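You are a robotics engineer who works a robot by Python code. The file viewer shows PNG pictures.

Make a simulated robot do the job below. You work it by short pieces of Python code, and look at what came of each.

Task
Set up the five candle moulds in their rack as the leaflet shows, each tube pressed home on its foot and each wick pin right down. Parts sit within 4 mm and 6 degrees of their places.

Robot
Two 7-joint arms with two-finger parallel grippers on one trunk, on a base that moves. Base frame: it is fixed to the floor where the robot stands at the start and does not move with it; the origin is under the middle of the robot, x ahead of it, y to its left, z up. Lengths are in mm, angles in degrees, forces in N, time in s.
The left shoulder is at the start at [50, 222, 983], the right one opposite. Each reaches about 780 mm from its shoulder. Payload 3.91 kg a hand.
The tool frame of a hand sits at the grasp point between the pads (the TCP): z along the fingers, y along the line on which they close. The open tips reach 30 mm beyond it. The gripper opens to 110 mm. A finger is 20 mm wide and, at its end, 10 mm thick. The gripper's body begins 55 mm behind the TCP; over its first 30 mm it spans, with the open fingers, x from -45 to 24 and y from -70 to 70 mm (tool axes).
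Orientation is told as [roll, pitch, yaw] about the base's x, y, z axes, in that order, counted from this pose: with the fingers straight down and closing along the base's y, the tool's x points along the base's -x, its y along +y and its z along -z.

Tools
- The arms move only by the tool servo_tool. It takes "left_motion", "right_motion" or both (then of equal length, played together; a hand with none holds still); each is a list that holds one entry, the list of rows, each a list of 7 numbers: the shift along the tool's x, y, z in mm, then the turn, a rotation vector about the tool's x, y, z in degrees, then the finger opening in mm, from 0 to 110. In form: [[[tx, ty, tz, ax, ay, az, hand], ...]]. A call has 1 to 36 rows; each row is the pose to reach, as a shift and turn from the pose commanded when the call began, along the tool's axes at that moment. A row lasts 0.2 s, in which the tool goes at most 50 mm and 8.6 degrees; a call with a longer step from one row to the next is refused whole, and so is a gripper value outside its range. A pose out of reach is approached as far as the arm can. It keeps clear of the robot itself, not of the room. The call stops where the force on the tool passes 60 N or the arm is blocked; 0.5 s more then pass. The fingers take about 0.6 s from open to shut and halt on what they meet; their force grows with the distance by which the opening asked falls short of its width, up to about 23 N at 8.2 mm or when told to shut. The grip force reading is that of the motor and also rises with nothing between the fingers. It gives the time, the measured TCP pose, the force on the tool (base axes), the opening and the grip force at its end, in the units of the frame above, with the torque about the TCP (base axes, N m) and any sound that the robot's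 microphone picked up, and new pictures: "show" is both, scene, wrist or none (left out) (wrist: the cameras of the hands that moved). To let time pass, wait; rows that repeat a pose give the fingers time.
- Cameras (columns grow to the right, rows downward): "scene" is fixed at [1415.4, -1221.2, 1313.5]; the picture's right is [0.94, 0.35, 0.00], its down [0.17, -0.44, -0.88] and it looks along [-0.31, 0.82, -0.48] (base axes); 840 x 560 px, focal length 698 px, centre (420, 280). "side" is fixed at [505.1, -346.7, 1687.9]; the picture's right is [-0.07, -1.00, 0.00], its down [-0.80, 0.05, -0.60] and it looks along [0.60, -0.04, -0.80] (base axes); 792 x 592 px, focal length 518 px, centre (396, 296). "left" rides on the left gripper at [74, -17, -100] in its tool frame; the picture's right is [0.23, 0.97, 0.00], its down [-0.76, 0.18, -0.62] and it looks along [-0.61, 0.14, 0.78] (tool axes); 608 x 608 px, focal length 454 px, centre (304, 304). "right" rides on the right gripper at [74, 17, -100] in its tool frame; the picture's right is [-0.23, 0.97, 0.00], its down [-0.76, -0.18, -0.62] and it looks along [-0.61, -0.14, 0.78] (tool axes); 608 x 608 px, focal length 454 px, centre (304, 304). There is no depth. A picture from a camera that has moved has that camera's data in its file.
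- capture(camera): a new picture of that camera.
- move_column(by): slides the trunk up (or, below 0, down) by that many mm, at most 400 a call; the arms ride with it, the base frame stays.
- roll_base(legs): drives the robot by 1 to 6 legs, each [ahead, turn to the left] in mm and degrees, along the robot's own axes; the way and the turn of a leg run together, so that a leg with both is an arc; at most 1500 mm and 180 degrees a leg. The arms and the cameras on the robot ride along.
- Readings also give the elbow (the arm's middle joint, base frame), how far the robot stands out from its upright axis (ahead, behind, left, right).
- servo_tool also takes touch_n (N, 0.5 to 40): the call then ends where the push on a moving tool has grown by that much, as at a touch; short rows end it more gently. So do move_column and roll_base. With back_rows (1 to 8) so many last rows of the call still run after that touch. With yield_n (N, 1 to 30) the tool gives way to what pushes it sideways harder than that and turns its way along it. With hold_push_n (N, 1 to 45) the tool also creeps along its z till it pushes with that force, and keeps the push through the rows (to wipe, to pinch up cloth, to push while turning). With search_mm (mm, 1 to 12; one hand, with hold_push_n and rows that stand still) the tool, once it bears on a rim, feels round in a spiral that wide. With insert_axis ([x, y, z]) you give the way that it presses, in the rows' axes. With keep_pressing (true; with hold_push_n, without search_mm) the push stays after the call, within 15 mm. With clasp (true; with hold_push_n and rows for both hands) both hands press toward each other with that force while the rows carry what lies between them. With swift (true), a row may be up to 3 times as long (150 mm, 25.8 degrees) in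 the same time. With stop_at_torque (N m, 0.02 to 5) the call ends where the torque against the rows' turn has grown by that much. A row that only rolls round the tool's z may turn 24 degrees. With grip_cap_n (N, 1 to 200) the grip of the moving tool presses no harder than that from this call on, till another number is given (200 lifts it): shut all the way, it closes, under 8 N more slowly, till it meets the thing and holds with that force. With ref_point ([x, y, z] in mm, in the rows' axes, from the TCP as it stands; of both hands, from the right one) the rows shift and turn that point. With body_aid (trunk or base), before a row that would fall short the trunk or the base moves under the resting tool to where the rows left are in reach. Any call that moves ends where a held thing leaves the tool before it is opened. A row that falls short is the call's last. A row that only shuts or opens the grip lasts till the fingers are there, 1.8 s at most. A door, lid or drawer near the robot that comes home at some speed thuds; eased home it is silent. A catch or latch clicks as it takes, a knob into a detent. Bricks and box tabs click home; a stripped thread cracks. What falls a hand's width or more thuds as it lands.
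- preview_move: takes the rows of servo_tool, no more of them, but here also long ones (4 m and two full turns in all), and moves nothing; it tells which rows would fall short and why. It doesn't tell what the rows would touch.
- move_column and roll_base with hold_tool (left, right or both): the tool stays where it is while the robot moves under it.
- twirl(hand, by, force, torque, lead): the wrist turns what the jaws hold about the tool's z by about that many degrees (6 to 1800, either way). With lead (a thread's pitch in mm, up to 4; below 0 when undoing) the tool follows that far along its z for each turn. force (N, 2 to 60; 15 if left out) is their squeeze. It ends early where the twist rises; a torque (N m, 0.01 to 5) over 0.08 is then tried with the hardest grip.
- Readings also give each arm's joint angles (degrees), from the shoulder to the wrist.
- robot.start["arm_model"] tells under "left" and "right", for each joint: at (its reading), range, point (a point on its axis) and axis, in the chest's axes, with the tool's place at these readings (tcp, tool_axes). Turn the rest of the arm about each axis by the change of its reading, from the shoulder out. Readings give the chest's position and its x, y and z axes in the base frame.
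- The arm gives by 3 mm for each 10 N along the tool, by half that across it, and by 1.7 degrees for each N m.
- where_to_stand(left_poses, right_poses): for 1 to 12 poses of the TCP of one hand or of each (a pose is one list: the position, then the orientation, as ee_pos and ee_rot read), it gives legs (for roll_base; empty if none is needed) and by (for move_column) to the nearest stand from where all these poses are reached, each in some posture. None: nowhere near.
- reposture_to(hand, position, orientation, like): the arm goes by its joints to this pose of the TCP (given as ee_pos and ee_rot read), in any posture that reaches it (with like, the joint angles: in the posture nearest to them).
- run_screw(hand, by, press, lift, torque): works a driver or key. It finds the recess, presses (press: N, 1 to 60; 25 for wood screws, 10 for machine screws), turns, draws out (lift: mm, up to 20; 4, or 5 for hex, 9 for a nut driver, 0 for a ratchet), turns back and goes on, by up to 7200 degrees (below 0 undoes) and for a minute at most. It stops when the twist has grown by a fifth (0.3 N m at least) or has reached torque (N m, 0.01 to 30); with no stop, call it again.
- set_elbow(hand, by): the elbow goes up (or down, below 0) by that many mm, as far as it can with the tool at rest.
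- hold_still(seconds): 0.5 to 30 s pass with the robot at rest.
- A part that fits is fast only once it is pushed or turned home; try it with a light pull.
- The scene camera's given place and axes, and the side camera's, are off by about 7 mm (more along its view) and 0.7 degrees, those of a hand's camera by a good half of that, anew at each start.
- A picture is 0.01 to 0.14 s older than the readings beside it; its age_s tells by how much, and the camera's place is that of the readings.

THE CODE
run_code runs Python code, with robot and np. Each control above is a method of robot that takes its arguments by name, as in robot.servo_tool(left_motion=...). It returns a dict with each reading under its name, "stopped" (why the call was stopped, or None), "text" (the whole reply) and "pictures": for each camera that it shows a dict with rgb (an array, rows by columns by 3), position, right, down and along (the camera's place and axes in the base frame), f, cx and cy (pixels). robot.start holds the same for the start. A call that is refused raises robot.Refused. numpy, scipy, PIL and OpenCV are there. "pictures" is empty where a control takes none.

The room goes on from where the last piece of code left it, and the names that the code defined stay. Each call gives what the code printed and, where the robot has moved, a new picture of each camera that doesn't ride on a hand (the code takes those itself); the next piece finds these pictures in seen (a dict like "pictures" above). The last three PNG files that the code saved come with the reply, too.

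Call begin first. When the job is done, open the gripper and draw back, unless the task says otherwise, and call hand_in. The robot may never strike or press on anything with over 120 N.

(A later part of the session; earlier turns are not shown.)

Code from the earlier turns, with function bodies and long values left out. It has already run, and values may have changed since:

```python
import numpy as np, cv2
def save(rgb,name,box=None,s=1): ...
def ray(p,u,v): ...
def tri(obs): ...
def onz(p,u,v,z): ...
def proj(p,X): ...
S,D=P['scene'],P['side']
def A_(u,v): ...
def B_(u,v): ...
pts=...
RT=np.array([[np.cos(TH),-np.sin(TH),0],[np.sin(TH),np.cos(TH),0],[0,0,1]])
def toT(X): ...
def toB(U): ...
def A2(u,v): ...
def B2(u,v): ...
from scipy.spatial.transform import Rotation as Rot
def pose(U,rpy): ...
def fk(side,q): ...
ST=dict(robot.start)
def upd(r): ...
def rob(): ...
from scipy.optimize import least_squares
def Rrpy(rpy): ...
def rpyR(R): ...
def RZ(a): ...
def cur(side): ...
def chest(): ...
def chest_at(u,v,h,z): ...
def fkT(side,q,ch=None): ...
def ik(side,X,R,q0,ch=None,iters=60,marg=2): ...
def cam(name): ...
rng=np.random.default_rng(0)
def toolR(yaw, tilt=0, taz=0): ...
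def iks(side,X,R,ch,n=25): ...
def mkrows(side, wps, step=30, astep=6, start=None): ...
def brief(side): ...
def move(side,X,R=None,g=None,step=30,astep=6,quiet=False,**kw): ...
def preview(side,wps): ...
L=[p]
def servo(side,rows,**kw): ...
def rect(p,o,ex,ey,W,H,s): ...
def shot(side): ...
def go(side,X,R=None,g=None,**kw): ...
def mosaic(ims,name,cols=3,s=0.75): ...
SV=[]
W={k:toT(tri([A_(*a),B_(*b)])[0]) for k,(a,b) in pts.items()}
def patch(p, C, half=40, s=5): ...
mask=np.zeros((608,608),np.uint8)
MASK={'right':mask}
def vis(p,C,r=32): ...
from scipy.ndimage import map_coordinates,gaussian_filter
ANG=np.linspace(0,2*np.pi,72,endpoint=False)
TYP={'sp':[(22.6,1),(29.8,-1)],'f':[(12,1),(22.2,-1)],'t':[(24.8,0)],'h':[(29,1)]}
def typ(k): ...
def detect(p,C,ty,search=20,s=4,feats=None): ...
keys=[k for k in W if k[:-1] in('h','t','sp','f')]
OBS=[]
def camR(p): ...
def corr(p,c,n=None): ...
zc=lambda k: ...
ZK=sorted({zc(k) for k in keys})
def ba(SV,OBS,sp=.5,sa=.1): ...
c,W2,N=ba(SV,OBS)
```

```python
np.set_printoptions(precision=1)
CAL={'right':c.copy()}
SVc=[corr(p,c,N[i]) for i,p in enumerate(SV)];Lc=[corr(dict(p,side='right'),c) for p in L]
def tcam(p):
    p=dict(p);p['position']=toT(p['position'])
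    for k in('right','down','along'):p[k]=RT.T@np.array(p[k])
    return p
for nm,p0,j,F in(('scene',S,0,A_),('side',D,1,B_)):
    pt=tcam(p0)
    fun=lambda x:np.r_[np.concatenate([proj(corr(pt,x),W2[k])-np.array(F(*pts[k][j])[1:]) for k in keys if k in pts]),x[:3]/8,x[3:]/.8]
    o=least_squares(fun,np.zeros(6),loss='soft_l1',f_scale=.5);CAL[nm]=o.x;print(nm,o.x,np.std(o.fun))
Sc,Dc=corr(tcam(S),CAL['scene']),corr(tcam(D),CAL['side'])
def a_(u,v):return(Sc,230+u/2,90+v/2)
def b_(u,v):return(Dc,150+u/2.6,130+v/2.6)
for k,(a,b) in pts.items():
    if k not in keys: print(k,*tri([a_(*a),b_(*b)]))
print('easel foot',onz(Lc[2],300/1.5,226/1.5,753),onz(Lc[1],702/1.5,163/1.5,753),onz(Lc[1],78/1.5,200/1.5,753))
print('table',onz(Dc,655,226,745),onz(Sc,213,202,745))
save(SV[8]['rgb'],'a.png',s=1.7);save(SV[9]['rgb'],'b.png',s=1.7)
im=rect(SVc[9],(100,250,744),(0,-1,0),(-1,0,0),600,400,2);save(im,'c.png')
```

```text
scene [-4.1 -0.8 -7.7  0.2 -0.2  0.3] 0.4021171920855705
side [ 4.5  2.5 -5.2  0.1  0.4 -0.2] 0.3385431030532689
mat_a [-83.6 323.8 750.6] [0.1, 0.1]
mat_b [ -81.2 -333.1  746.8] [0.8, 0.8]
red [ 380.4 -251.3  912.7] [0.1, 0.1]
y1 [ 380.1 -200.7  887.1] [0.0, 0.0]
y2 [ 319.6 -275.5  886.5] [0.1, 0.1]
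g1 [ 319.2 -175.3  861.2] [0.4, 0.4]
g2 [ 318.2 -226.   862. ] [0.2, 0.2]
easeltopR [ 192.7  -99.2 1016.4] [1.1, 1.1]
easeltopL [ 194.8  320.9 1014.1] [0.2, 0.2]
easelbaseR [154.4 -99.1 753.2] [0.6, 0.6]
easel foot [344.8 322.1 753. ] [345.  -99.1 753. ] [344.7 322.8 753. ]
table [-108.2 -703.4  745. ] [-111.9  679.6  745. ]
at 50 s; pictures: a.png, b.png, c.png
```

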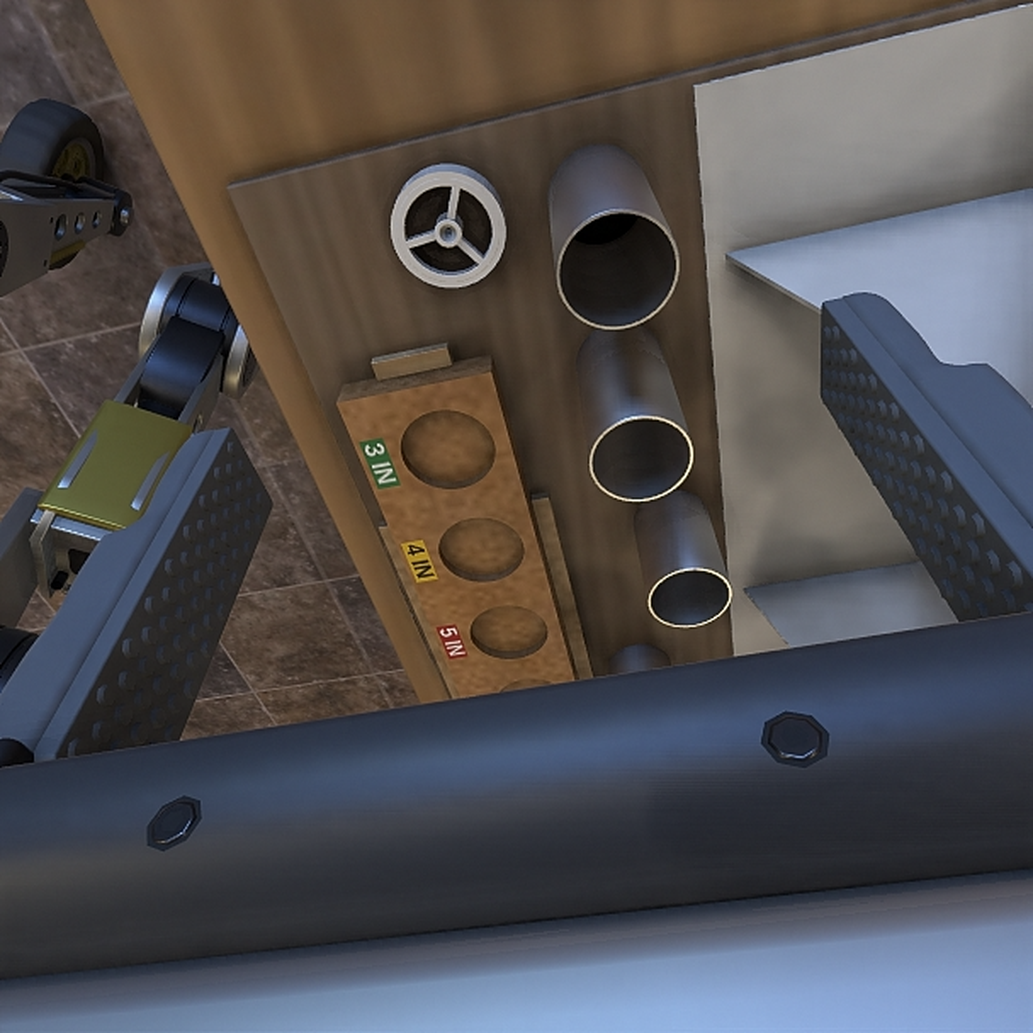

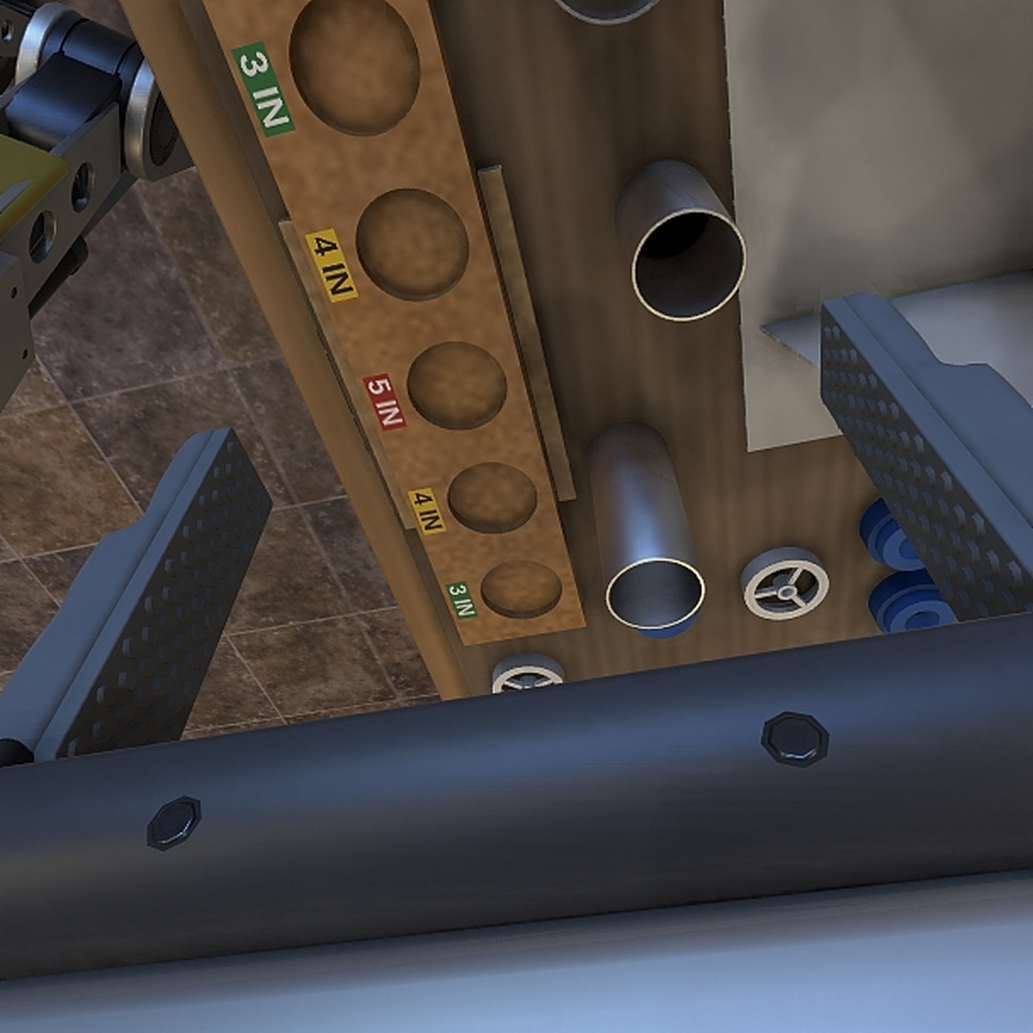

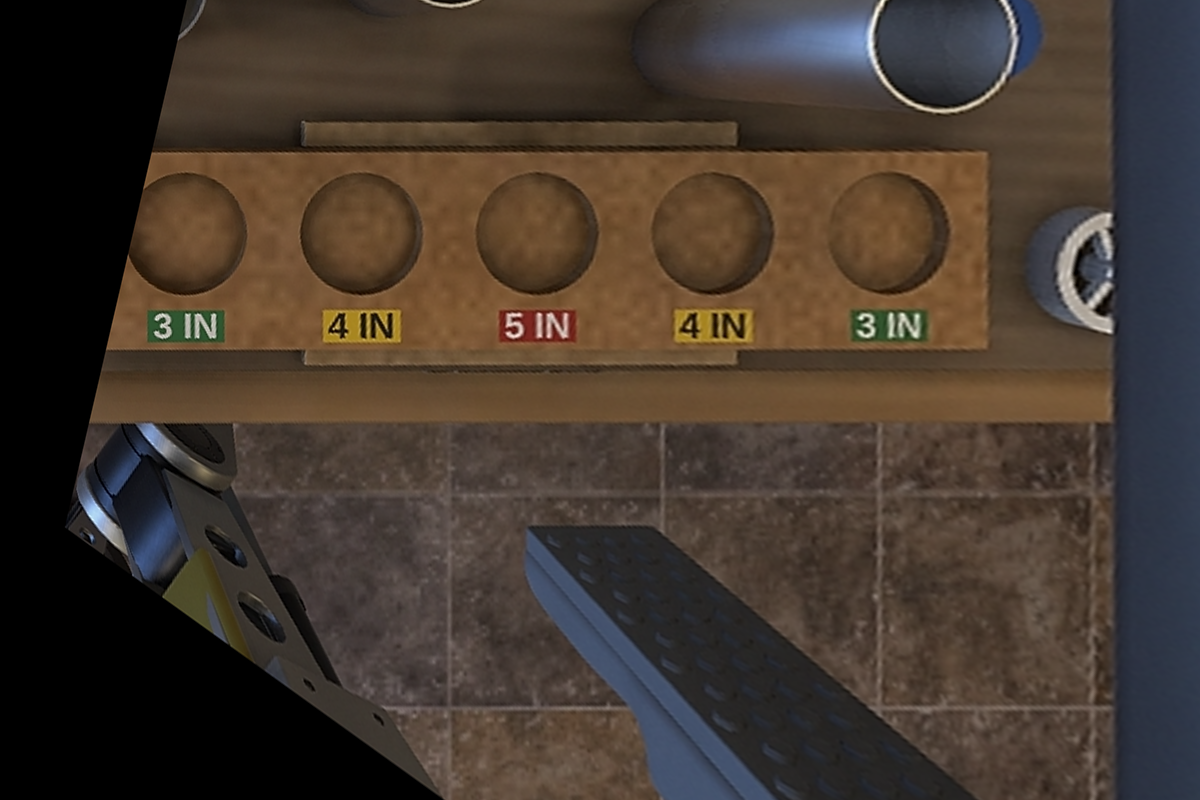

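```python
x,r=tri([(SVc[8],240/1.7,350/1.7),(SVc[9],162/1.7,128/1.7)]);print('knee outer',x,r,RZ(rob()[2]).T@(x-np.r_[rob()[:2],0]))
ZM=750.5
PIN={'red':np.array([380.4,-251.3,912.7]),'y1':np.array([380.1,-200.7,887.1]),'y2':np.array([319.6,-275.5,886.5]),'g1':np.array([319.2,-175.3,861.2]),'g2':np.array([318.7,-226,862.])}
# obstacles: cylinders name:(u,v,top,r)
CY={k:(*W2[k],{'t':25.5,'sp':30,'f':28}[typ(k)]) for k in keys if k[0]!='h'}
for k,v in PIN.items():CY[k]=(v[0],v[1],v[2]+12,8)
def sd_box(P,lo,hi):
    d=np.maximum(np.array(lo)-P,P-np.array(hi));return np.linalg.norm(np.maximum(d,0),axis=1)+np.minimum(d.max(1),0)
EA=np.array([345.,753]);EB=np.array([192.,1017]);EC=np.array([155.,753])
def sd_easel(P):
    Q=P[:,[0,2]]
    def seg(a,b):
        t=np.clip((Q-a)@(b-a)/((b-a)@(b-a)),0,1);return np.linalg.norm(Q-a-t[:,None]*(b-a),axis=1)
    d=seg(EA,EB)-3;dv=np.maximum(-100-P[:,1],P[:,1]-323)
    d1=np.hypot(np.maximum(d,0),np.maximum(dv,0))
    EM=np.array([222.,965])
    d=seg(EC,EM);dv=np.maximum(-45-P[:,1],P[:,1]-270)
    return np.minimum(d1,np.hypot(d,np.maximum(dv,0)))
BOX={'bench':((555,-480,860),(1400,1500,908)),'benchstuff':((600,-480,860),(1400,1500,1100)),'tray':((-90,-700,700),(545,-425,835)),'shirt':((-80,420,700),(180,660,790)),
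 'blk1':((306,-305,700),(333,-147,785)),'blk2':((366,-280,700),(394,-145,785))}
def body_pts(side,X,R,w):
    sg=1 if side=='right' else -1;P=[];r=[]
    for y in(-1,1):
        for z in(-50,-35,-20,-5,10,25):
            for x in(-5,5):P.append((x,y*(w/2+(5 if z>-5 else 8)),z));r.append(5 if z>-5 else 8)
    for x in(-33,-10,12):
        for y in(-58,-29,0,29,58):
            for z in(-67,-95):P.append((x,y,z));r.append(14)
    P+=[(78,17*sg,-103),(50,17*sg,-125),(0,0,-130),(0,0,-160)];r+=[30,20,48,48]
    return np.array(P,float)@R.T+X,np.array(r,float)
def arm_pts(side,q,ch,w):
    X,R,p,a=fkT(side,q,ch);P,r=body_pts(side,X,R,w)
    t=np.linspace(0,1,7)[:,None];sh,el,wr=p[1],p[3],p[5]
    P=np.vstack([P,sh+(el-sh)*t,el+(wr-el)*np.linspace(0,1,13)[:,None],el,wr]);r=np.r_[r,[58]*7,[48]*13,72,60]
    return P,r
def clear(P,r,skip=()):
    d={'easel':(sd_easel(P)-r).min()}
    for k,(lo,hi) in BOX.items():
        if k not in skip:d[k]=(sd_box(P,lo,hi)-r).min()
    for k,(u,v,z,rr) in CY.items():
        if k in skip:continue
        a=np.hypot(P[:,0]-u,P[:,1]-v)-rr;b=P[:,2]-z
        d[k]=(np.hypot(np.maximum(a,0),np.maximum(b,0))+np.minimum(np.maximum(a,b),0)-r).min()
    k=min(d,key=d.get);return d[k],k,d['easel']
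def now_clear(side,skip=()):
    d,k,e=clear(*arm_pts(side,ST[side+'_joint angles'],chest(),ST[side+'_width']),skip);return f'clear {d:.0f} ({k}) easel {e:.0f}'
print(now_clear('right'))
import time
def search(side,key,G,uc,hs,vs,zs,n=500,w=85,tmax=45):
    best=[];t0=time.time()
    for i in range(n):
        v=rng.uniform(*vs);z=rng.uniform(*zs);h=rng.choice(hs);ch=chest_at(uc,v,h,z)
        sh=ch[0]+ch[1]@np.array([50,222.2*(1 if side=='left' else -1),0])
        az=np.degrees(np.arctan2(G[1]-sh[1],G[0]-sh[0]))+rng.uniform(-15,15);tl=rng.uniform(0,tmax);yaw=az+rng.choice([0,180])
        R=toolR(yaw,tl,az);X=np.array(G)-R[:,2]*20
        if np.linalg.norm(X-190*R[:,2]-sh)>578:continue
        q0=np.array([rng.uniform(20,130),rng.uniform(40,120),rng.uniform(-140,-40),50,rng.uniform(-120,0),70,0])
        q,e=ik(side,X,R,q0,ch,marg=5)
        if e>1:continue
        d,k,ee=clear(*arm_pts(side,q,ch,w),skip=(key,))
        best.append((min(ee,3*d),round(d),k,round(ee),'v',round(v),'z',round(z),'h',h,'az',round(az),'tilt',round(tl),'yaw',round(yaw),np.round(q)))
    best.sort(key=lambda b:-b[0]);print(side,key,len(best),round(time.time()-t0,1))
    for b in best[:4]:print('  ',*b[1:])
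search('right','f4',(464,236,765),-375,[90],(-100,600),(1000,1235),n=2500)
search('left','f4',(464,236,765),-375,[-90],(100,700),(1000,1235),n=2500)
```

```text
knee outer [-254.6  122.5  456.7] [4.4, 4.4] [  55.1 -150.2  456.7]
clear 127 (t3) easel 129
right f4 823 10.6
   12 easel 12 v 190 z 1144 h 90 az 5 tilt 26 yaw 185 [  54.   93. -142.   44.    3.   21.  -11.]
   10 easel 10 v 182 z 1127 h 90 az -11 tilt 27 yaw 169 [ 11.  95. -93.  47. -32.  24.  36.]
   10 easel 10 v 168 z 1119 h 90 az 5 tilt 25 yaw 185 [  29.   96. -109.   47.  -17.   24.    4.]
   9 easel 9 v 234 z 1136 h 90 az -2 tilt 25 yaw 178 [  43.   92. -142.   42.   18.   26.  -13.]
left f4 863 11.9
   25 easel 25 v 587 z 1022 h -90 az -41 tilt 38 yaw 139 [  95.   82. -130.   36.  -58.   33.   -4.]
   21 easel 21 v 537 z 1015 h -90 az -36 tilt 35 yaw 144 [ 71.  92. -95.  46. -78.  39.   9.]
   19 easel 19 v 531 z 1018 h -90 az -34 tilt 36 yaw 146 [  86.   93. -109.   48.  -82.   39.   13.]
   19 easel 19 v 593 z 1043 h -90 az -38 tilt 38 yaw 142 [  79.   79. -116.   32.  -58.   32.   -1.]
at 50 s; pictures: none, as the robot has not moved
```

```python
def fixed(name): 
    p=corr(tcam(robot.capture(camera=name)['pictures'][name]),CAL[name]);p['side']=name;return p
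def overlay(p,P,r,s=2):
    im=cv2.resize(np.asarray(p['rgb']),None,fx=s,fy=s,interpolation=cv2.INTER_CUBIC);im=np.clip(im*1.5,0,255).astype(np.uint8)
    for X,rr in zip(P,r):
        z=(X-p['position'])@p['along']
        if z>50 and rr>13:
            uv=proj(p,X)*s;cv2.circle(im,(int(uv[0]),int(uv[1])),int(rr*p['f']/z*s),(0,255,0),1)
    return im
Pp,rr=arm_pts('right',ST['right_joint angles'],chest(),110)
save(overlay(fixed('scene'),Pp,rr),'a.png',(0,0,1000,500));save(overlay(fixed('side'),Pp,rr),'b.png',(700,200,1500,750))
search('right','t4',(454,-35,805),-368,[90],(-500,0),(900,1235),n=1200)
search('right','sp3',(442,-136,758),-368,[90],(-500,0),(900,1235),n=1200)
search('right','f3',(442,-254,765),-368,[90],(-600,0),(900,1235),n=1200)
search('right','sp4',(395,100,758),-368,[90],(-500,400),(1000,1235),n=2000)
```

```text
right t4 589 7.2
   38 sp3 52 v -111 z 1195 h 90 az 11 tilt 22 yaw 191 [  15.   91. -101.   44.    2.   25.  -14.]
   37 sp3 51 v -80 z 1175 h 90 az -4 tilt 18 yaw 176 [  55.   94. -135.   42.  -18.   34.   13.]
   48 sp3 49 v -367 z 1085 h 90 az 35 tilt 30 yaw 215 [ 46.  83. -63.  38. -85.  46.   9.]
   48 easel 48 v -408 z 999 h 90 az 42 tilt 34 yaw 222 [  96.   82. -105.   36.  -83.   52.    2.]
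right sp3 795 6.6
   13 t4 38 v -261 z 1017 h 90 az 3 tilt 5 yaw 3 [  97.   97. -113.   31.  -79.   76. -160.]
   12 t4 39 v -244 z 926 h 90 az 2 tilt 4 yaw 2 [  27.  104.  -61.   30.  -55.   81. -163.]
   11 y1 58 v -251 z 1038 h 90 az 18 tilt 8 yaw 198 [  73.  100. -107.   37.  -61.   65.    5.]
   13 t4 32 v -266 z 926 h 90 az 4 tilt 8 yaw 4 [  78.  101.  -73.   39.  -96.   88. -157.]
right f3 743 6.7
   -8 red 112 v -230 z 956 h 90 az -9 tilt 5 yaw -9 [  85.  113.  -86.   32.  -90.   86. -162.]
   -8 red 121 v -359 z 950 h 90 az -5 tilt 5 yaw 175 [ 104.  100.  -86.   34. -108.   93.   27.]
   -9 y1 121 v -332 z 1041 h 90 az 7 tilt 4 yaw 187 [  77.   99. -114.   29.  -56.   70.    8.]
   -9 y1 123 v -362 z 1050 h 90 az 20 tilt 6 yaw 200 [ 127.  103. -127.   32.  -94.   77.    2.]
right sp4 1247 10.8
   26 easel 26 v 89 z 1162 h 90 az 5 tilt 6 yaw 185 [  44.   92. -142.   45.   13.   41.  -15.]
   26 easel 26 v 95 z 1148 h 90 az 7 tilt 6 yaw 187 [  52.   97. -142.   47.    2.   41.  -13.]
   24 easel 24 v 85 z 1195 h 90 az -9 tilt 8 yaw 171 [   2.   86. -102.   41.   13.   38.    1.]
   23 easel 23 v 74 z 1128 h 90 az 4 tilt 3 yaw 184 [  20.   96. -111.   46.    2.   48.   -7.]
at 50 s; pictures: a.png, b.png
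```

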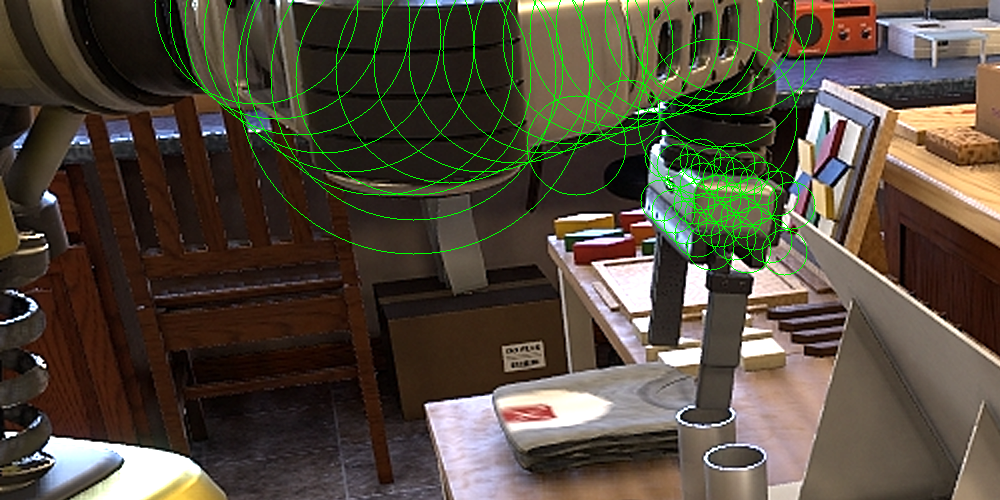

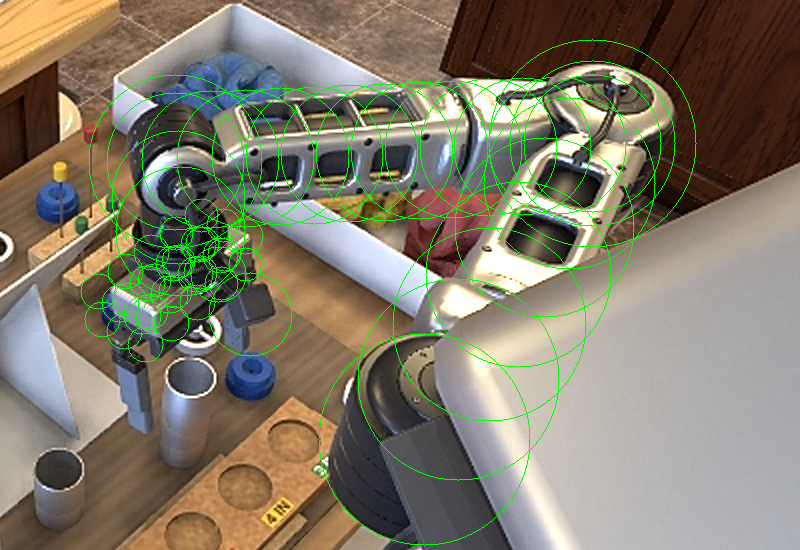

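```python
def shot(side):
    p=cam(side);p['tool']=cur(side);p['side']=side;p['w']=ST[side+'_width'];p['rob']=rob();p['raw']=dict(p)
    return corr(p,CAL[side]) if side in CAL else p
go('right',(20,200,1100),toolR(-40),astep=8,step=45)
go('right',(-150,400,1100),toolR(-90,10,90),astep=8,step=45);e1=shot('right')
go('right',(-150,480,1130),toolR(-100,0,90),astep=8,step=45);e2=shot('right')
save(e1['rgb'],'a.png',s=1.7);save(e2['rgb'],'b.png',s=1.7);print(e1['position'],e2['position'])
```

```text
right X[  20.2  201.  1100.2] z[   0.5    0.5 -100. ] yaw-40.2 F[-0.6 -0.1  0. ] w109.9 g0.0 q[ 89.  90. -72. 135. -78. 101. -39.] chz1221.2
right X[-148.6  399.5 1103. ] z[  0.2  17.  -98.5] yaw-90.0 F[0.1 0.1 0.3] w109.9 g0.1 q[ 94.  36. -79. 126. -87.  93.  56.] chz1219.3
right X[-151.6  479.6 1128.7] z[  -0.9   -0.  -100. ] yaw-99.9 F[-0.6  0.  -0.4] w109.9 g0.0 q[ 98.  20. -80.  97. -81. 101.  54.] chz1219.3
[-133.1  456.6 1215. ] [-122.2  551.3 1228.7]
at 55 s; pictures: scene, side, a.png, b.png
```

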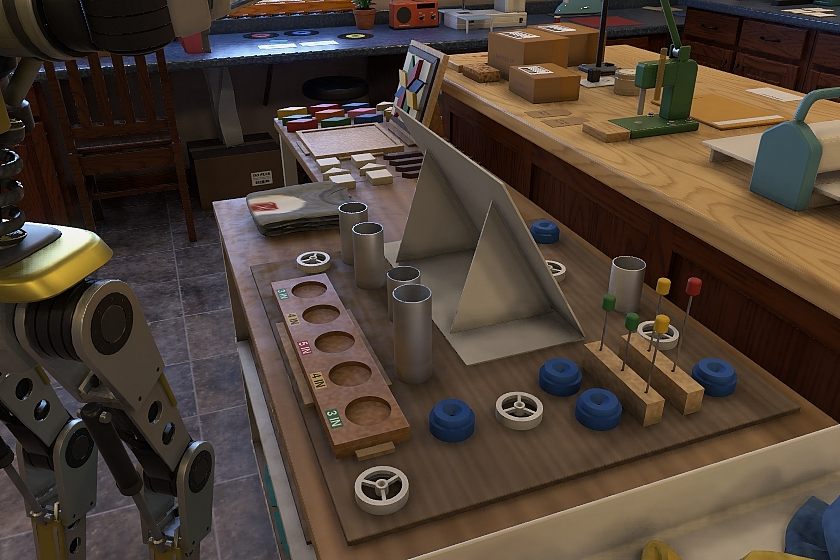

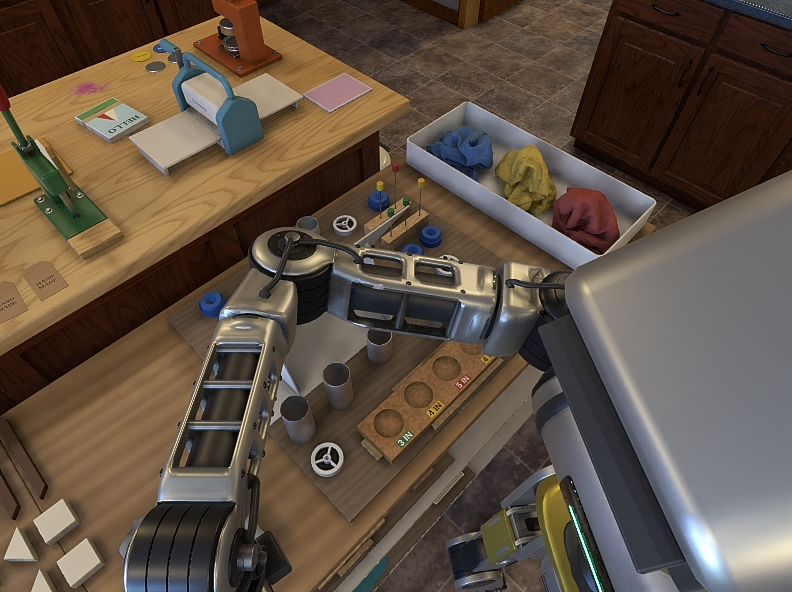

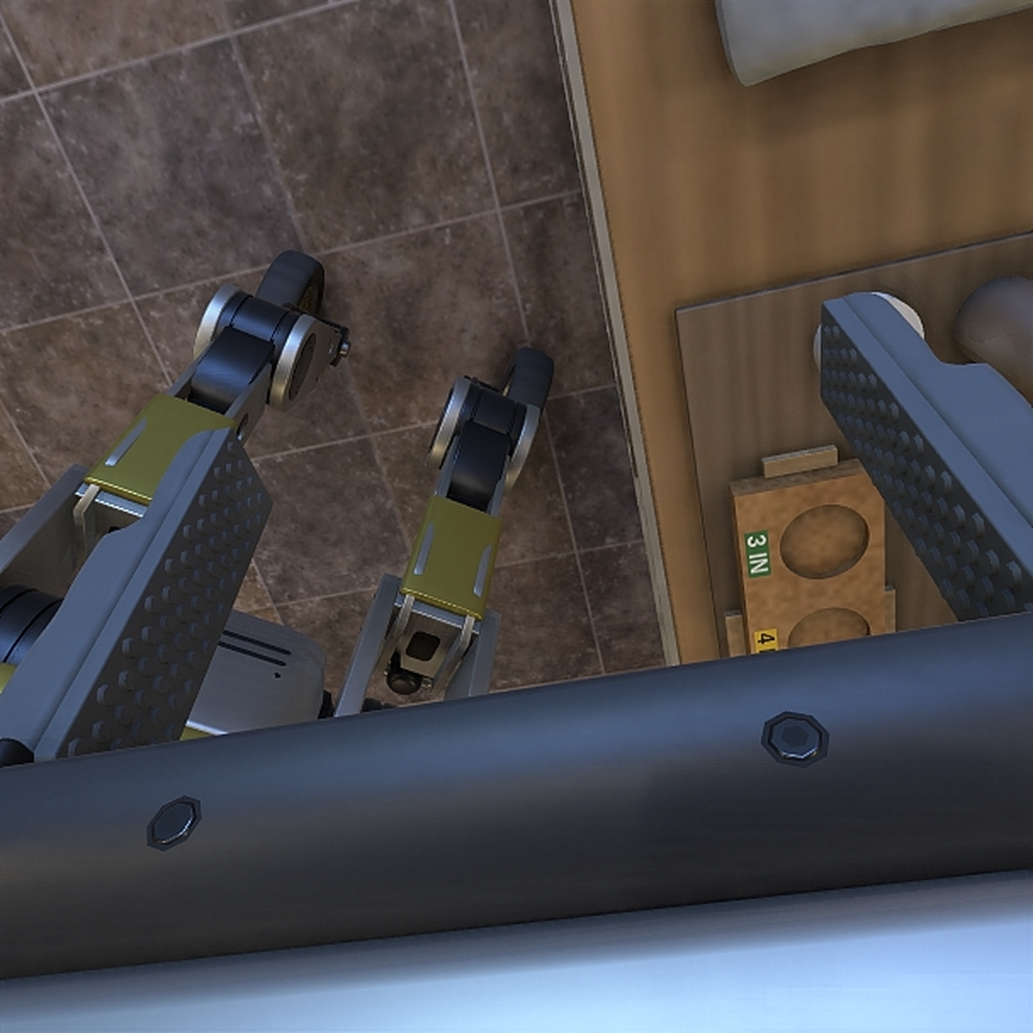

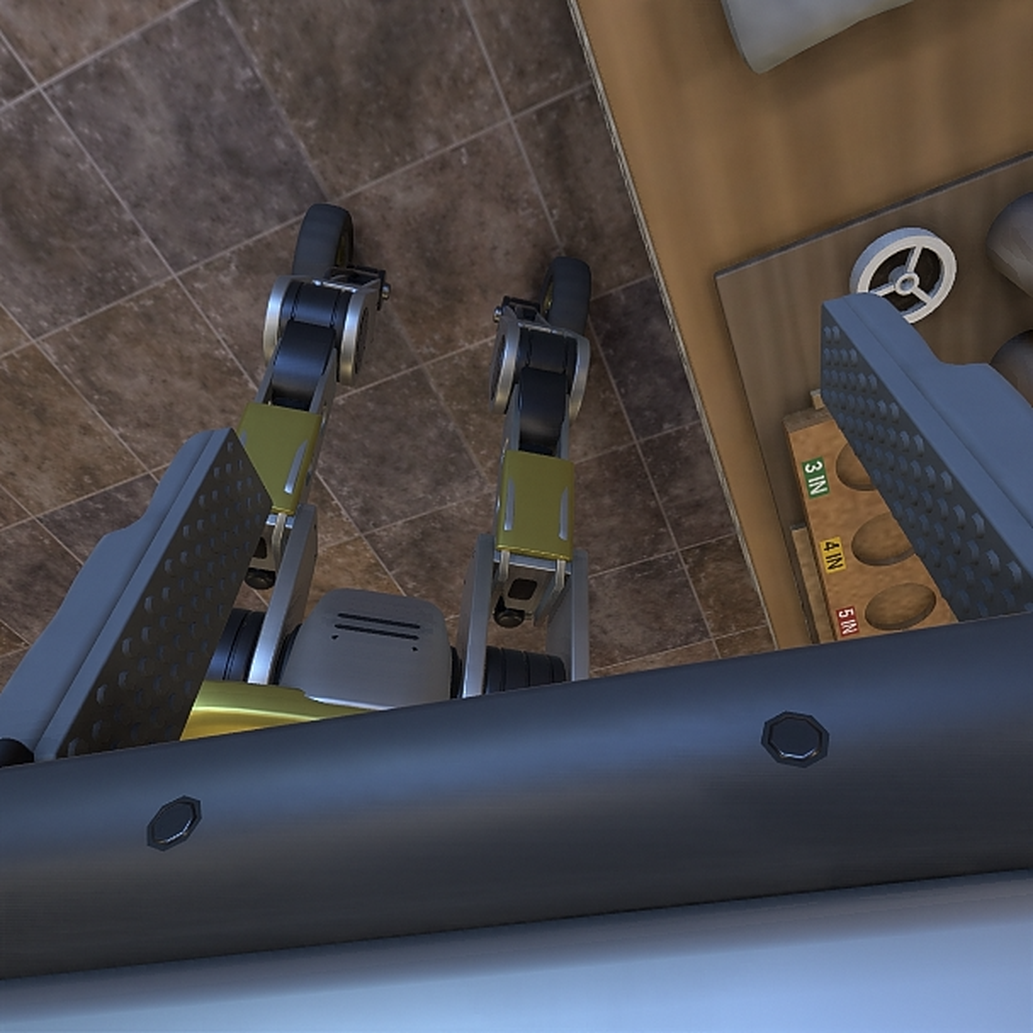

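```python
def toR(x): return RZ(rob()[2]).T@(x-np.r_[rob()[:2],0])
for q,z in(((591,290),110),((570,257),100),((295,250),120),((328,204),100),((588,380),480),((588,660),780)):print(toR(onz(e2,q[0]/1.7,q[1]/1.7,z)))
print('shelf',[onz(e1,551/1.7,0,z) for z in(0,100,200)],'top',onz(e1,572/1.7,0,744))
def arm_pts(side,q,ch,w):
    X,R,p,a=fkT(side,q,ch);P,r=body_pts(side,X,R,w)
    t=np.linspace(0,1,7)[:,None];sh,el,wr=p[1],p[3],p[5]
    P=np.vstack([P,sh+(el-sh)*t,el+(wr-el)*np.linspace(0,1,19)[:,None],el,wr]);r=np.r_[r,[52]*7,np.linspace(48,40,19),68,55]
    return P,r
def uc_for(h,gap=35):
    a=np.radians(h);return -111-gap-(205*abs(np.sin(a))+110*abs(np.cos(a)))
from scipy.optimize import minimize
def optimise(side,key,G,h,x0,q0,w=80,gap=35,skip=(),reach=575):
    st={'q':np.array(q0,float)}
    def build(x):
        v,z,az,tl,j3=x;ch=chest_at(uc_for(h,gap),v,h,z);R=toolR(az+180,tl,az);X=np.array(G)-R[:,2]*23
        return ch,X,R
    def f(x):
        ch,X,R=build(x);sh=ch[0]+ch[1]@np.array([50,222.2*(1 if side=='left' else -1),0])
        ex=max(0,np.linalg.norm(X-190*R[:,2]-sh)-reach)+max(0,x[1]-1230)
        q=np.array(q0,float);q[2]=x[4];q,e=ik(side,X,R,q,ch,marg=6);st['q']=q
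        d,k,ee=clear(*arm_pts(side,q,ch,w),skip=(key,)+skip);st['c']=(d,k,ee)
        return -min(ee,3*d)+3*ex+2*max(e-1,0)
    o=minimize(f,x0,method='Nelder-Mead',options=dict(maxfev=250,initial_simplex=np.vstack([x0,np.array(x0)+np.diag([50,40,10,5,20])])))
    f(o.x);print(side,key,'h',h,'u',round(uc_for(h,gap)),o.x,st['q'],np.round(st['c'][0]),st['c'][1],np.round(st['c'][2]),'elbow',fkT(side,st['q'],build(o.x)[0])[2][3])
    return o.x,st['q']
optimise('right','f4',(461,236,772),90,[190,1140,0,25,-130],[50,93,-140,44,0,21,-10])
optimise('right','f4',(461,236,772),75,[220,1140,0,25,-130],[50,80,-140,44,0,21,-10])
optimise('left','f4',(461,236,772),-90,[560,1030,-38,35,-110],[80,85,-110,44,-70,35,0])
optimise('right','sp4',(392,100,758),90,[50,1160,0,6,-130],[50,93,-140,44,0,41,-10])
optimise('right','sp4',(392,100,758),90,[-150,1160,20,6,-130],[70,80,-140,44,0,41,-10])
```

```text
[  53.1 -215.5  110. ]
[  91.3 -173.2  100. ]
[ 22.2 220.  120. ]
[ 90.5 181.  100. ]
[  96.  -172.4  480. ]
[ -15.6 -182.5  780. ]
shelf [array([-109. ,  556.4,    0. ]), array([-111. ,  548.2,  100. ]), array([-113.,  540.,  200.])] top [-113.4  492.9  744. ]
right f4 h 90 u -351 [ 193.3 1165.5   -1.9   19.9 -104.4] [  31.3   93.4 -118.4   47.6   -6.5   25.5    5.1] 35.0 bench 46.0 elbow [ 169.4  235.2 1160.5]
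right f4 h 75 u -372 [ 254.1 1185.3    0.5   23.7 -145.1] [  65.5   80.5 -141.    39.7  -25.6   24.6   10.3] 27.0 easel 27.0 elbow [ 149.5  217.2 1145.6]
left f4 h -90 u -351 [523.6 978.1 -73.4  31.1   0.2] [ 20.5  93.4 -41.3  31.6 -46.   61.3 -52.9] 35.0 bench 56.0 elbow [169.1 461.1 987.6]
right sp4 h 90 u -351 [  93.5 1142.5   -0.     4.8 -132.3] [  47.   103.1 -128.2   57.2  -14.2   37.8    2.3] 34.0 easel 34.0 elbow [ 164.7   96.9 1169.1]
right sp4 h 90 u -351 [ -44.9 1155.3   -0.     3.8 -131.5] [  76.3   93.3 -133.5   50.   -47.    47.3   30.9] 34.0 easel 34.0 elbow [ 169.2   -0.8 1142.6]
at 55 s; pictures: none, as the robot has not moved
```

```python
# mean nominal camera pose in the tool frame
allp=SV+[e1['raw'],e2['raw']]
CAMP=np.mean([p['tool'][1].T@(p['position']-p['tool'][0]) for p in allp],0)
CAMR=Rot.from_matrix([p['tool'][1].T@camR(p) for p in allp]).mean().as_matrix()
print(CAMP,CAMR.T*100)
CAMP=np.array([74.,17,-100])
def toolcam(p):
    q=dict(p);q['position']=CAMP.copy();q['right'],q['down'],q['along']=CAMR.T;q['f']=453.9
    return corr(q,CAL['right'])
def tool_from_pic(p):
    raw=p['raw'];R=camR(raw)@CAMR.T;return raw['position']-R@CAMP,R
tc=toolcam(e2)
for q,y in(((231,428),-55),((272,502),-55),((822,303),55),((821,395),55)):
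    o,d=ray(tc,q[0]/1.7,q[1]/1.7);print(o+d*(y-o[1])/d[1])
def sideview(p,C,w=80,h=50,s=8):
    d=np.array(C)-p['position'];d[2]=0;d/=np.linalg.norm(d);ex=np.array([d[1],-d[0],0])
    return rect(p,np.r_[C[:2],C[2]+h*.5]-ex*w/2,ex,(0,0,-1),w,h*1.5,s)
mosaic([np.clip(sideview(p,W2[k],s=5)*1.6,0,255).astype(np.uint8) for p,k in((Sc,'f0'),(Sc,'sp1'),(SVc[9],'sp2'),(SVc[10],'f2'),(SVc[10],'sp1'),(SVc[11],'f1'))],'a.png',3,1)
```

```text
[  73.7   17.  -100.3] [[-22.8  97.4  -0.1]
 [-76.2 -17.8 -62.3]
 [-60.7 -14.1  78.2]]
[ 11.8 -55.   26. ]
[ -6.7 -55.   26.4]
[11.2 55.  27.4]
[-7.2 55.  27.1]
at 55 s; pictures: a.png
```

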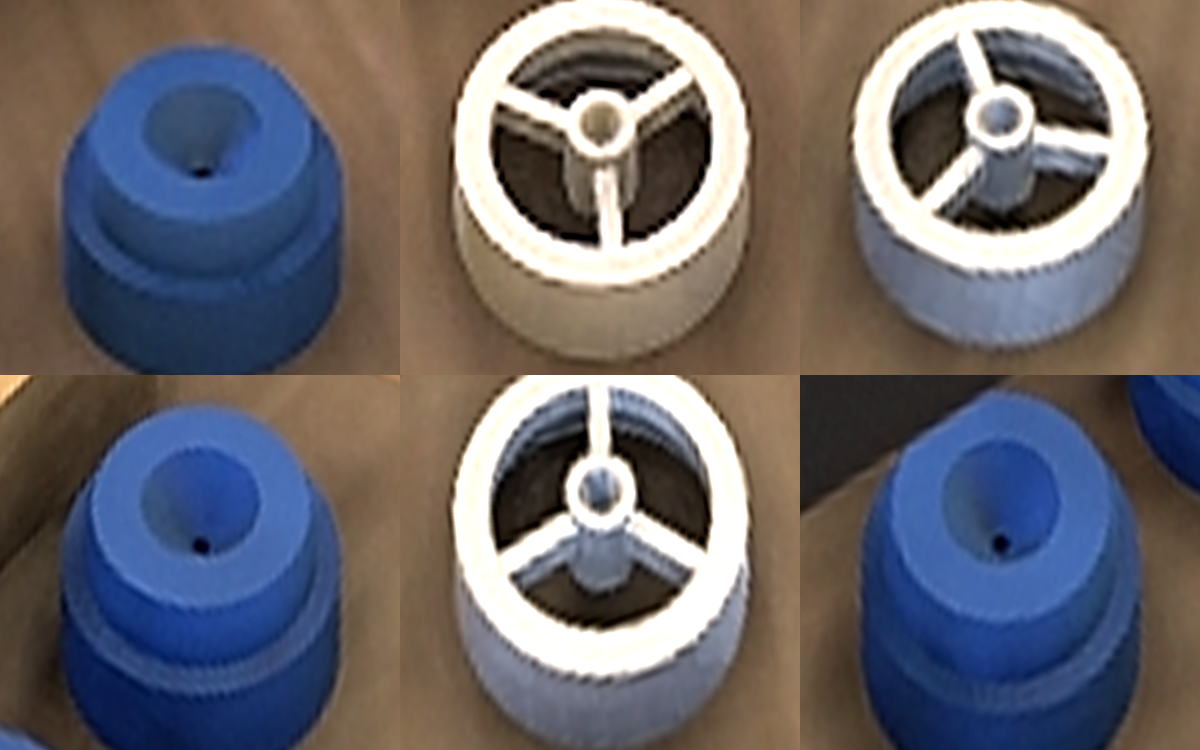

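```python
def drive(legs,**kw):
    r=upd(robot.roll_base(legs=[[float(a),float(b)] for a,b in legs],**kw));b=rob();a=np.radians(b[2])
    print('robot',b,'gap %.0f'%(-113-b[0]-220*abs(np.sin(a))-105*abs(np.cos(a))),r['stopped'],{k:r[k] for k in r if k not in robot.start and 'joints allow' not in k});return r
go('right',(-60,430,1130),toolR(-40),astep=8,step=45)
drive([(0,96-rob()[2])])
drive([(-250,0)])
```

```text
right X[ -60.3  429.4 1128.3] z[   0.2    0.3 -100. ] yaw-40.0 F[ 0.3  0.5 -0.4] w109.9 g0.1 q[ 96.  38. -79. 105. -82. 102. -16.] chz1223.4
robot [-410.2  164.6   96.5] gap 67 None {}
robot [-408.5  133.9   96.3] gap 65 stopped in leg 1: the robot was blocked (the scanner: something stands in the base's way); the commanded pose is now the measured one {'stops so far': 1, 'stopped in leg 1': "the robot was blocked (the scanner: something stands in the base's way); the commanded pose is now the measured one"}
at 63 s; pictures: scene, side
```

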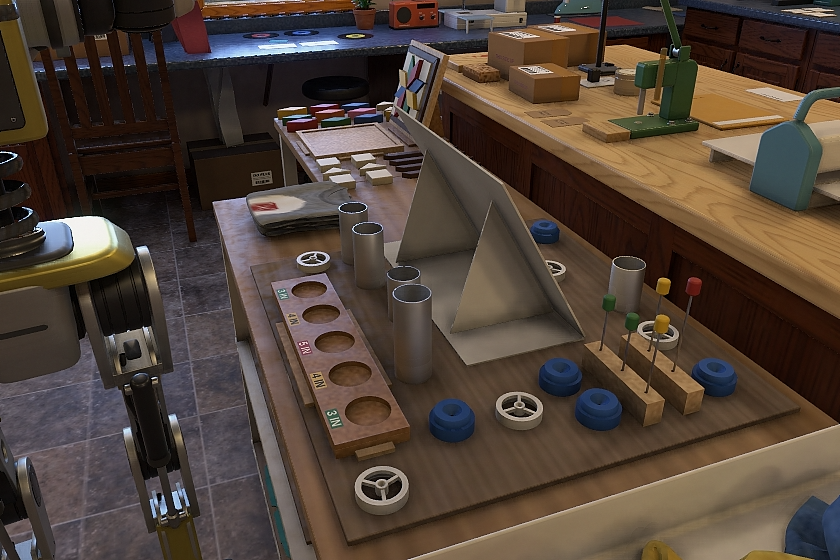

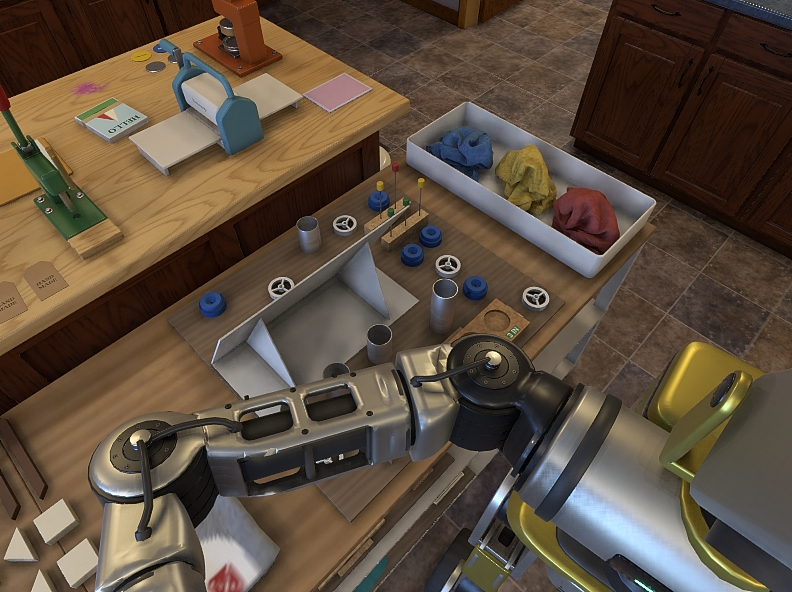

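```python
print(ST['stands out'])
for gap in (92,):
    optimise('right','f4',(461,236,772),90,[190,1140,0,30,-130],[50,93,-140,44,0,21,-10],gap=gap,reach=580)
    optimise('left','f4',(461,236,772),-90,[560,1030,-38,40,-110],[80,85,-110,44,-70,35,0],gap=gap,reach=580)
    optimise('right','sp4',(392,100,758),90,[50,1160,0,10,-130],[50,93,-140,44,0,41,-10],gap=gap,reach=580)
    optimise('right','t4',(454,-35,812),90,[-250,1100,20,30,-100],[50,90,-100,44,-50,41,-10],gap=gap,reach=580)
    optimise('right','sp3',(439,-136,758),90,[-200,1050,20,20,-100],[50,90,-100,44,-50,41,-10],gap=gap,reach=580,skip=('t4',))
    optimise('right','f3',(442,-254,772),90,[-450,1000,20,20,-100],[50,90,-100,44,-50,41,-10],gap=gap,reach=580)
```

```text
[487.0, 293.0, 475.0, 451.0]
right f4 h 90 u -408 [ 190.3 1121.2   -0.6   30.7 -103.5] [  31.3   93.3 -117.4   40.8   -8.    21.5    4.7] -9.0 easel -9.0 elbow [ 112.4  232.6 1116.1]
left f4 h -90 u -408 [484.8 936.2 -60.7  43.2 -68. ] [ 80.4  95.4 -88.6  25.6 -49.9  56.5 -51.4] 34.0 easel 34.0 elbow [112.4 443.  938.1]
right sp4 h 90 u -408 [  57.4 1146.4   -0.2   13.5 -113.6] [  39.4   93.3 -126.    43.8   -5.2   35.3    1.7] 3.0 easel 3.0 elbow [ 112.3   97.6 1139.7]
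right t4 h 90 u -408 [-275.8  996.5   60.9   38.8  -73.7] [ 53.7  95.3 -76.8  25.7 -37.9  56.  -52.4] 34.0 y1 53.0 elbow [ 112.4 -229.8 1005. ]
right sp3 h 90 u -408 [-202.8  965.2   17.9   12.8  -21.9] [ 49.1 102.5 -89.1  25.6 -49.   69.1  -8.1] 1.0 y1 28.0 elbow [ 109.2 -186.4  994.7]
right f3 h 90 u -408 [-469.4  962.3   42.3   25.6 -114.5] [ 66.6  97.7 -75.7  36.1 -74.4  62.4 -15.5] -7.0 red 132.0 elbow [ 111.8 -436.3  975. ]
at 63 s; pictures: none, as the robot has not moved
```

```python
drive([(0,85-rob()[2])])
drive([(150,0)])
```

```text
robot [-408.7  132.5   85.4] gap 68 None {'stops so far': 1}
robot [-405.7  150.9   85.1] gap 65 stopped in leg 1: the robot was blocked (the scanner: something stands in the base's way); the commanded pose is now the measured one {'stops so far': 2, 'stopped in leg 1': "the robot was blocked (the scanner: something stands in the base's way); the commanded pose is now the measured one"}
at 69 s; pictures: scene, side
```

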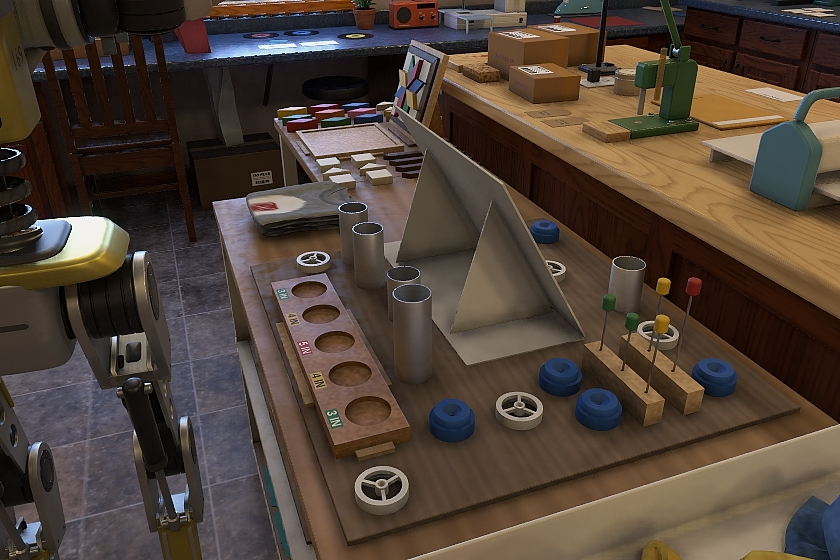

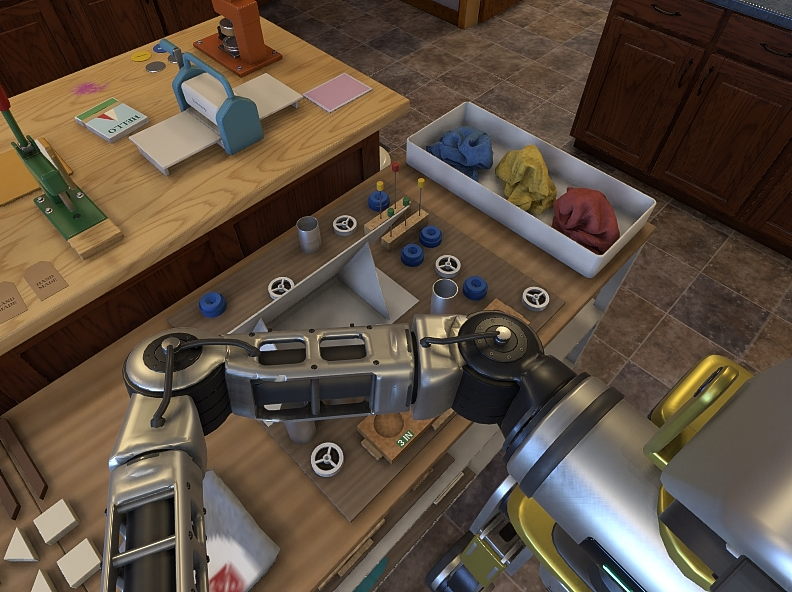

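```python
def drive(legs,**kw):
    r=upd(robot.roll_base(legs=[[float(a),float(b)] for a,b in legs],**kw));b=rob()
    print('robot',b,'centre to edge %.0f'%(-113-b[0]),r['stopped']);return r
drive([(-470,0)])
drive([(0,65-rob()[2])])
print(brief('right'),now_clear('right'))
```

```text
robot [-441.8 -320.1   85.3] centre to edge 329 None
robot [-445.7 -320.2   65. ] centre to edge 333 None
right X[-147.7    0.3 1128.8] z[   0.     0.4 -100. ] yaw-29.9 F[ 0.9 -0.2 -0.6] w109.9 g0.0 q[ 96.  38. -79. 105. -82. 102. -16.] chz1225.6 clear 237 (easel) easel 237
at 74 s; pictures: scene, side
```

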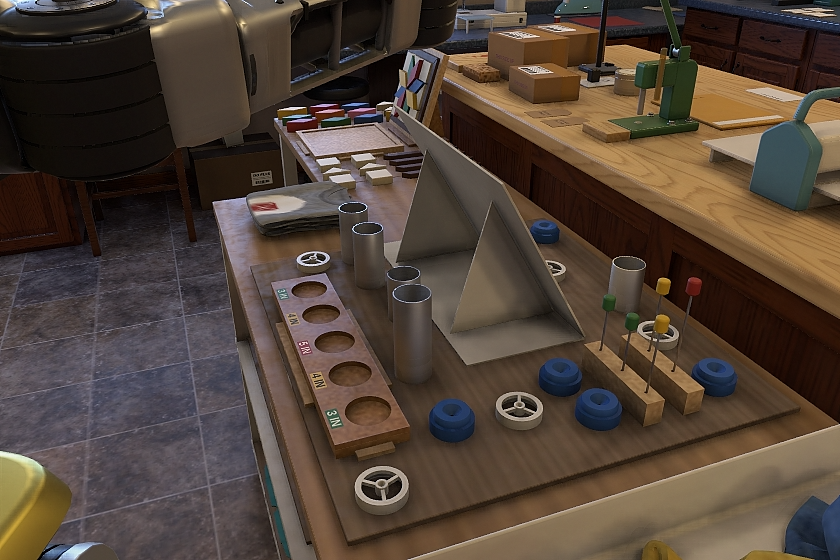

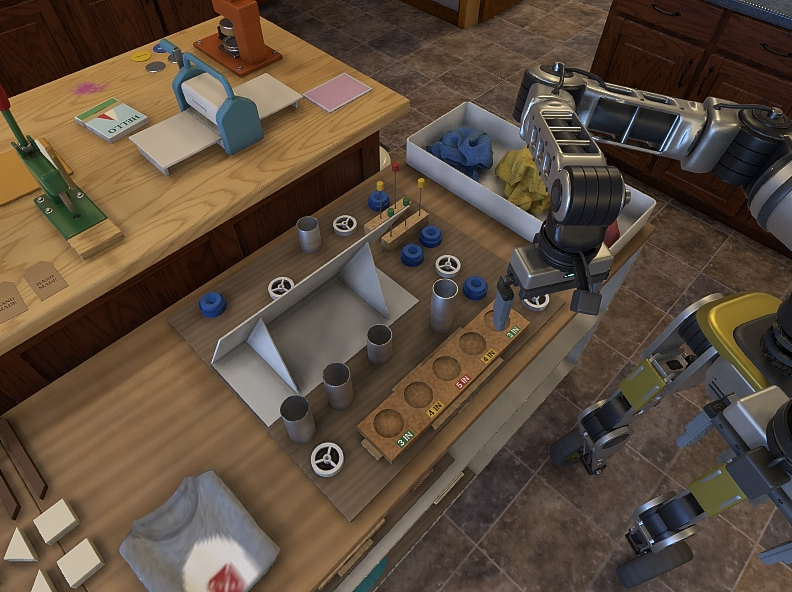

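```python
def locate(p,k,C=None,ty=None,search=6):
    C=np.array(W2[k] if C is None else C,float);d=detect(p,C,ty or typ(k),search=search)
    return d
def check(p,ks=None):
    for k in ks or keys:
        if vis(p,W2[k],25):
            d=locate(p,k)
            if d and d[2]>.6:print('   ',k,'off',(d[0]-W2[k])[:2],'r',np.round(d[1],2),round(d[2],2))
def grid(im,s,x0,y0):
    im=np.clip(im*1.7,0,255).astype(np.uint8)
    for x in range(-100,101,20):
        c=int((x-x0)*s);cv2.line(im,(c,0),(c,im.shape[0]),(0,255,0) if x else (255,0,0),1) if x%40==0 else None
        cv2.putText(im,str(x),(c-10,12),0,.4,(255,255,0),1)
    for y in range(-260,41,20):
        c=int((y-y0)*s);cv2.line(im,(0,c),(12,c),(0,255,0),1);cv2.putText(im,str(y),(14,c+4),0,.4,(255,255,0),1)
    return im
ims=[]
Xh=np.array([130,-330,1010.]);azv=np.degrees(np.arctan2(*(Xh-Sc['position'])[[1,0]]));print(azv)
go('right',(30,-200,1080),toolR(-35),g=70,astep=8,step=45)
for yaw in(azv-90,azv-180):
    go('right',Xh,toolR(yaw,15,azv+180) if 0 else toolR(yaw),g=70,astep=8,step=45)
    p=shot('right');check(p);X,R=cur('right');ps=fixed('scene')
    ex=R[:,0] if len(ims)==0 else R[:,1]
    ims.append(grid(rect(ps,X-ex*110-R[:,2]*220,ex,R[:,2],220,270,3.2),3.2,-110,-220))
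mosaic(ims,'a.png',2,1)
```

```text
57.48832892323876
  !! None {'stops so far': 2}
right X[  31.1 -199.1 1081.1] z[   0.2    0.3 -100. ] yaw-34.8 F[ 0.6 -0.2 -0.3] w69.9 g0.2 q[ 86.  92. -76. 125. -84.  98. -47.] chz1225.6
  !! None {'stops so far': 2}
right X[ 128.7 -330.1 1008.3] z[  -0.3   -0.4 -100. ] yaw-32.8 F[-0.1 -0.2  0.2] w69.9 g0.1 q[ 80. 114. -88. 114. -89.  83. -83.] chz1217.1
  !! None {'stops so far': 2}
right X[ 131.3 -330.8 1011.5] z[   0.1    0.1 -100. ] yaw-122.6 F[ 0.5 -0.5 -0.5] w69.9 g0.0 q[ 78. 114. -85. 114. -88.  82.   7.] chz1215.4
    sp1 off [-0.5 -0.1] r [22.2 29.3] 0.92
at 80 s; pictures: scene, side, a.png
```

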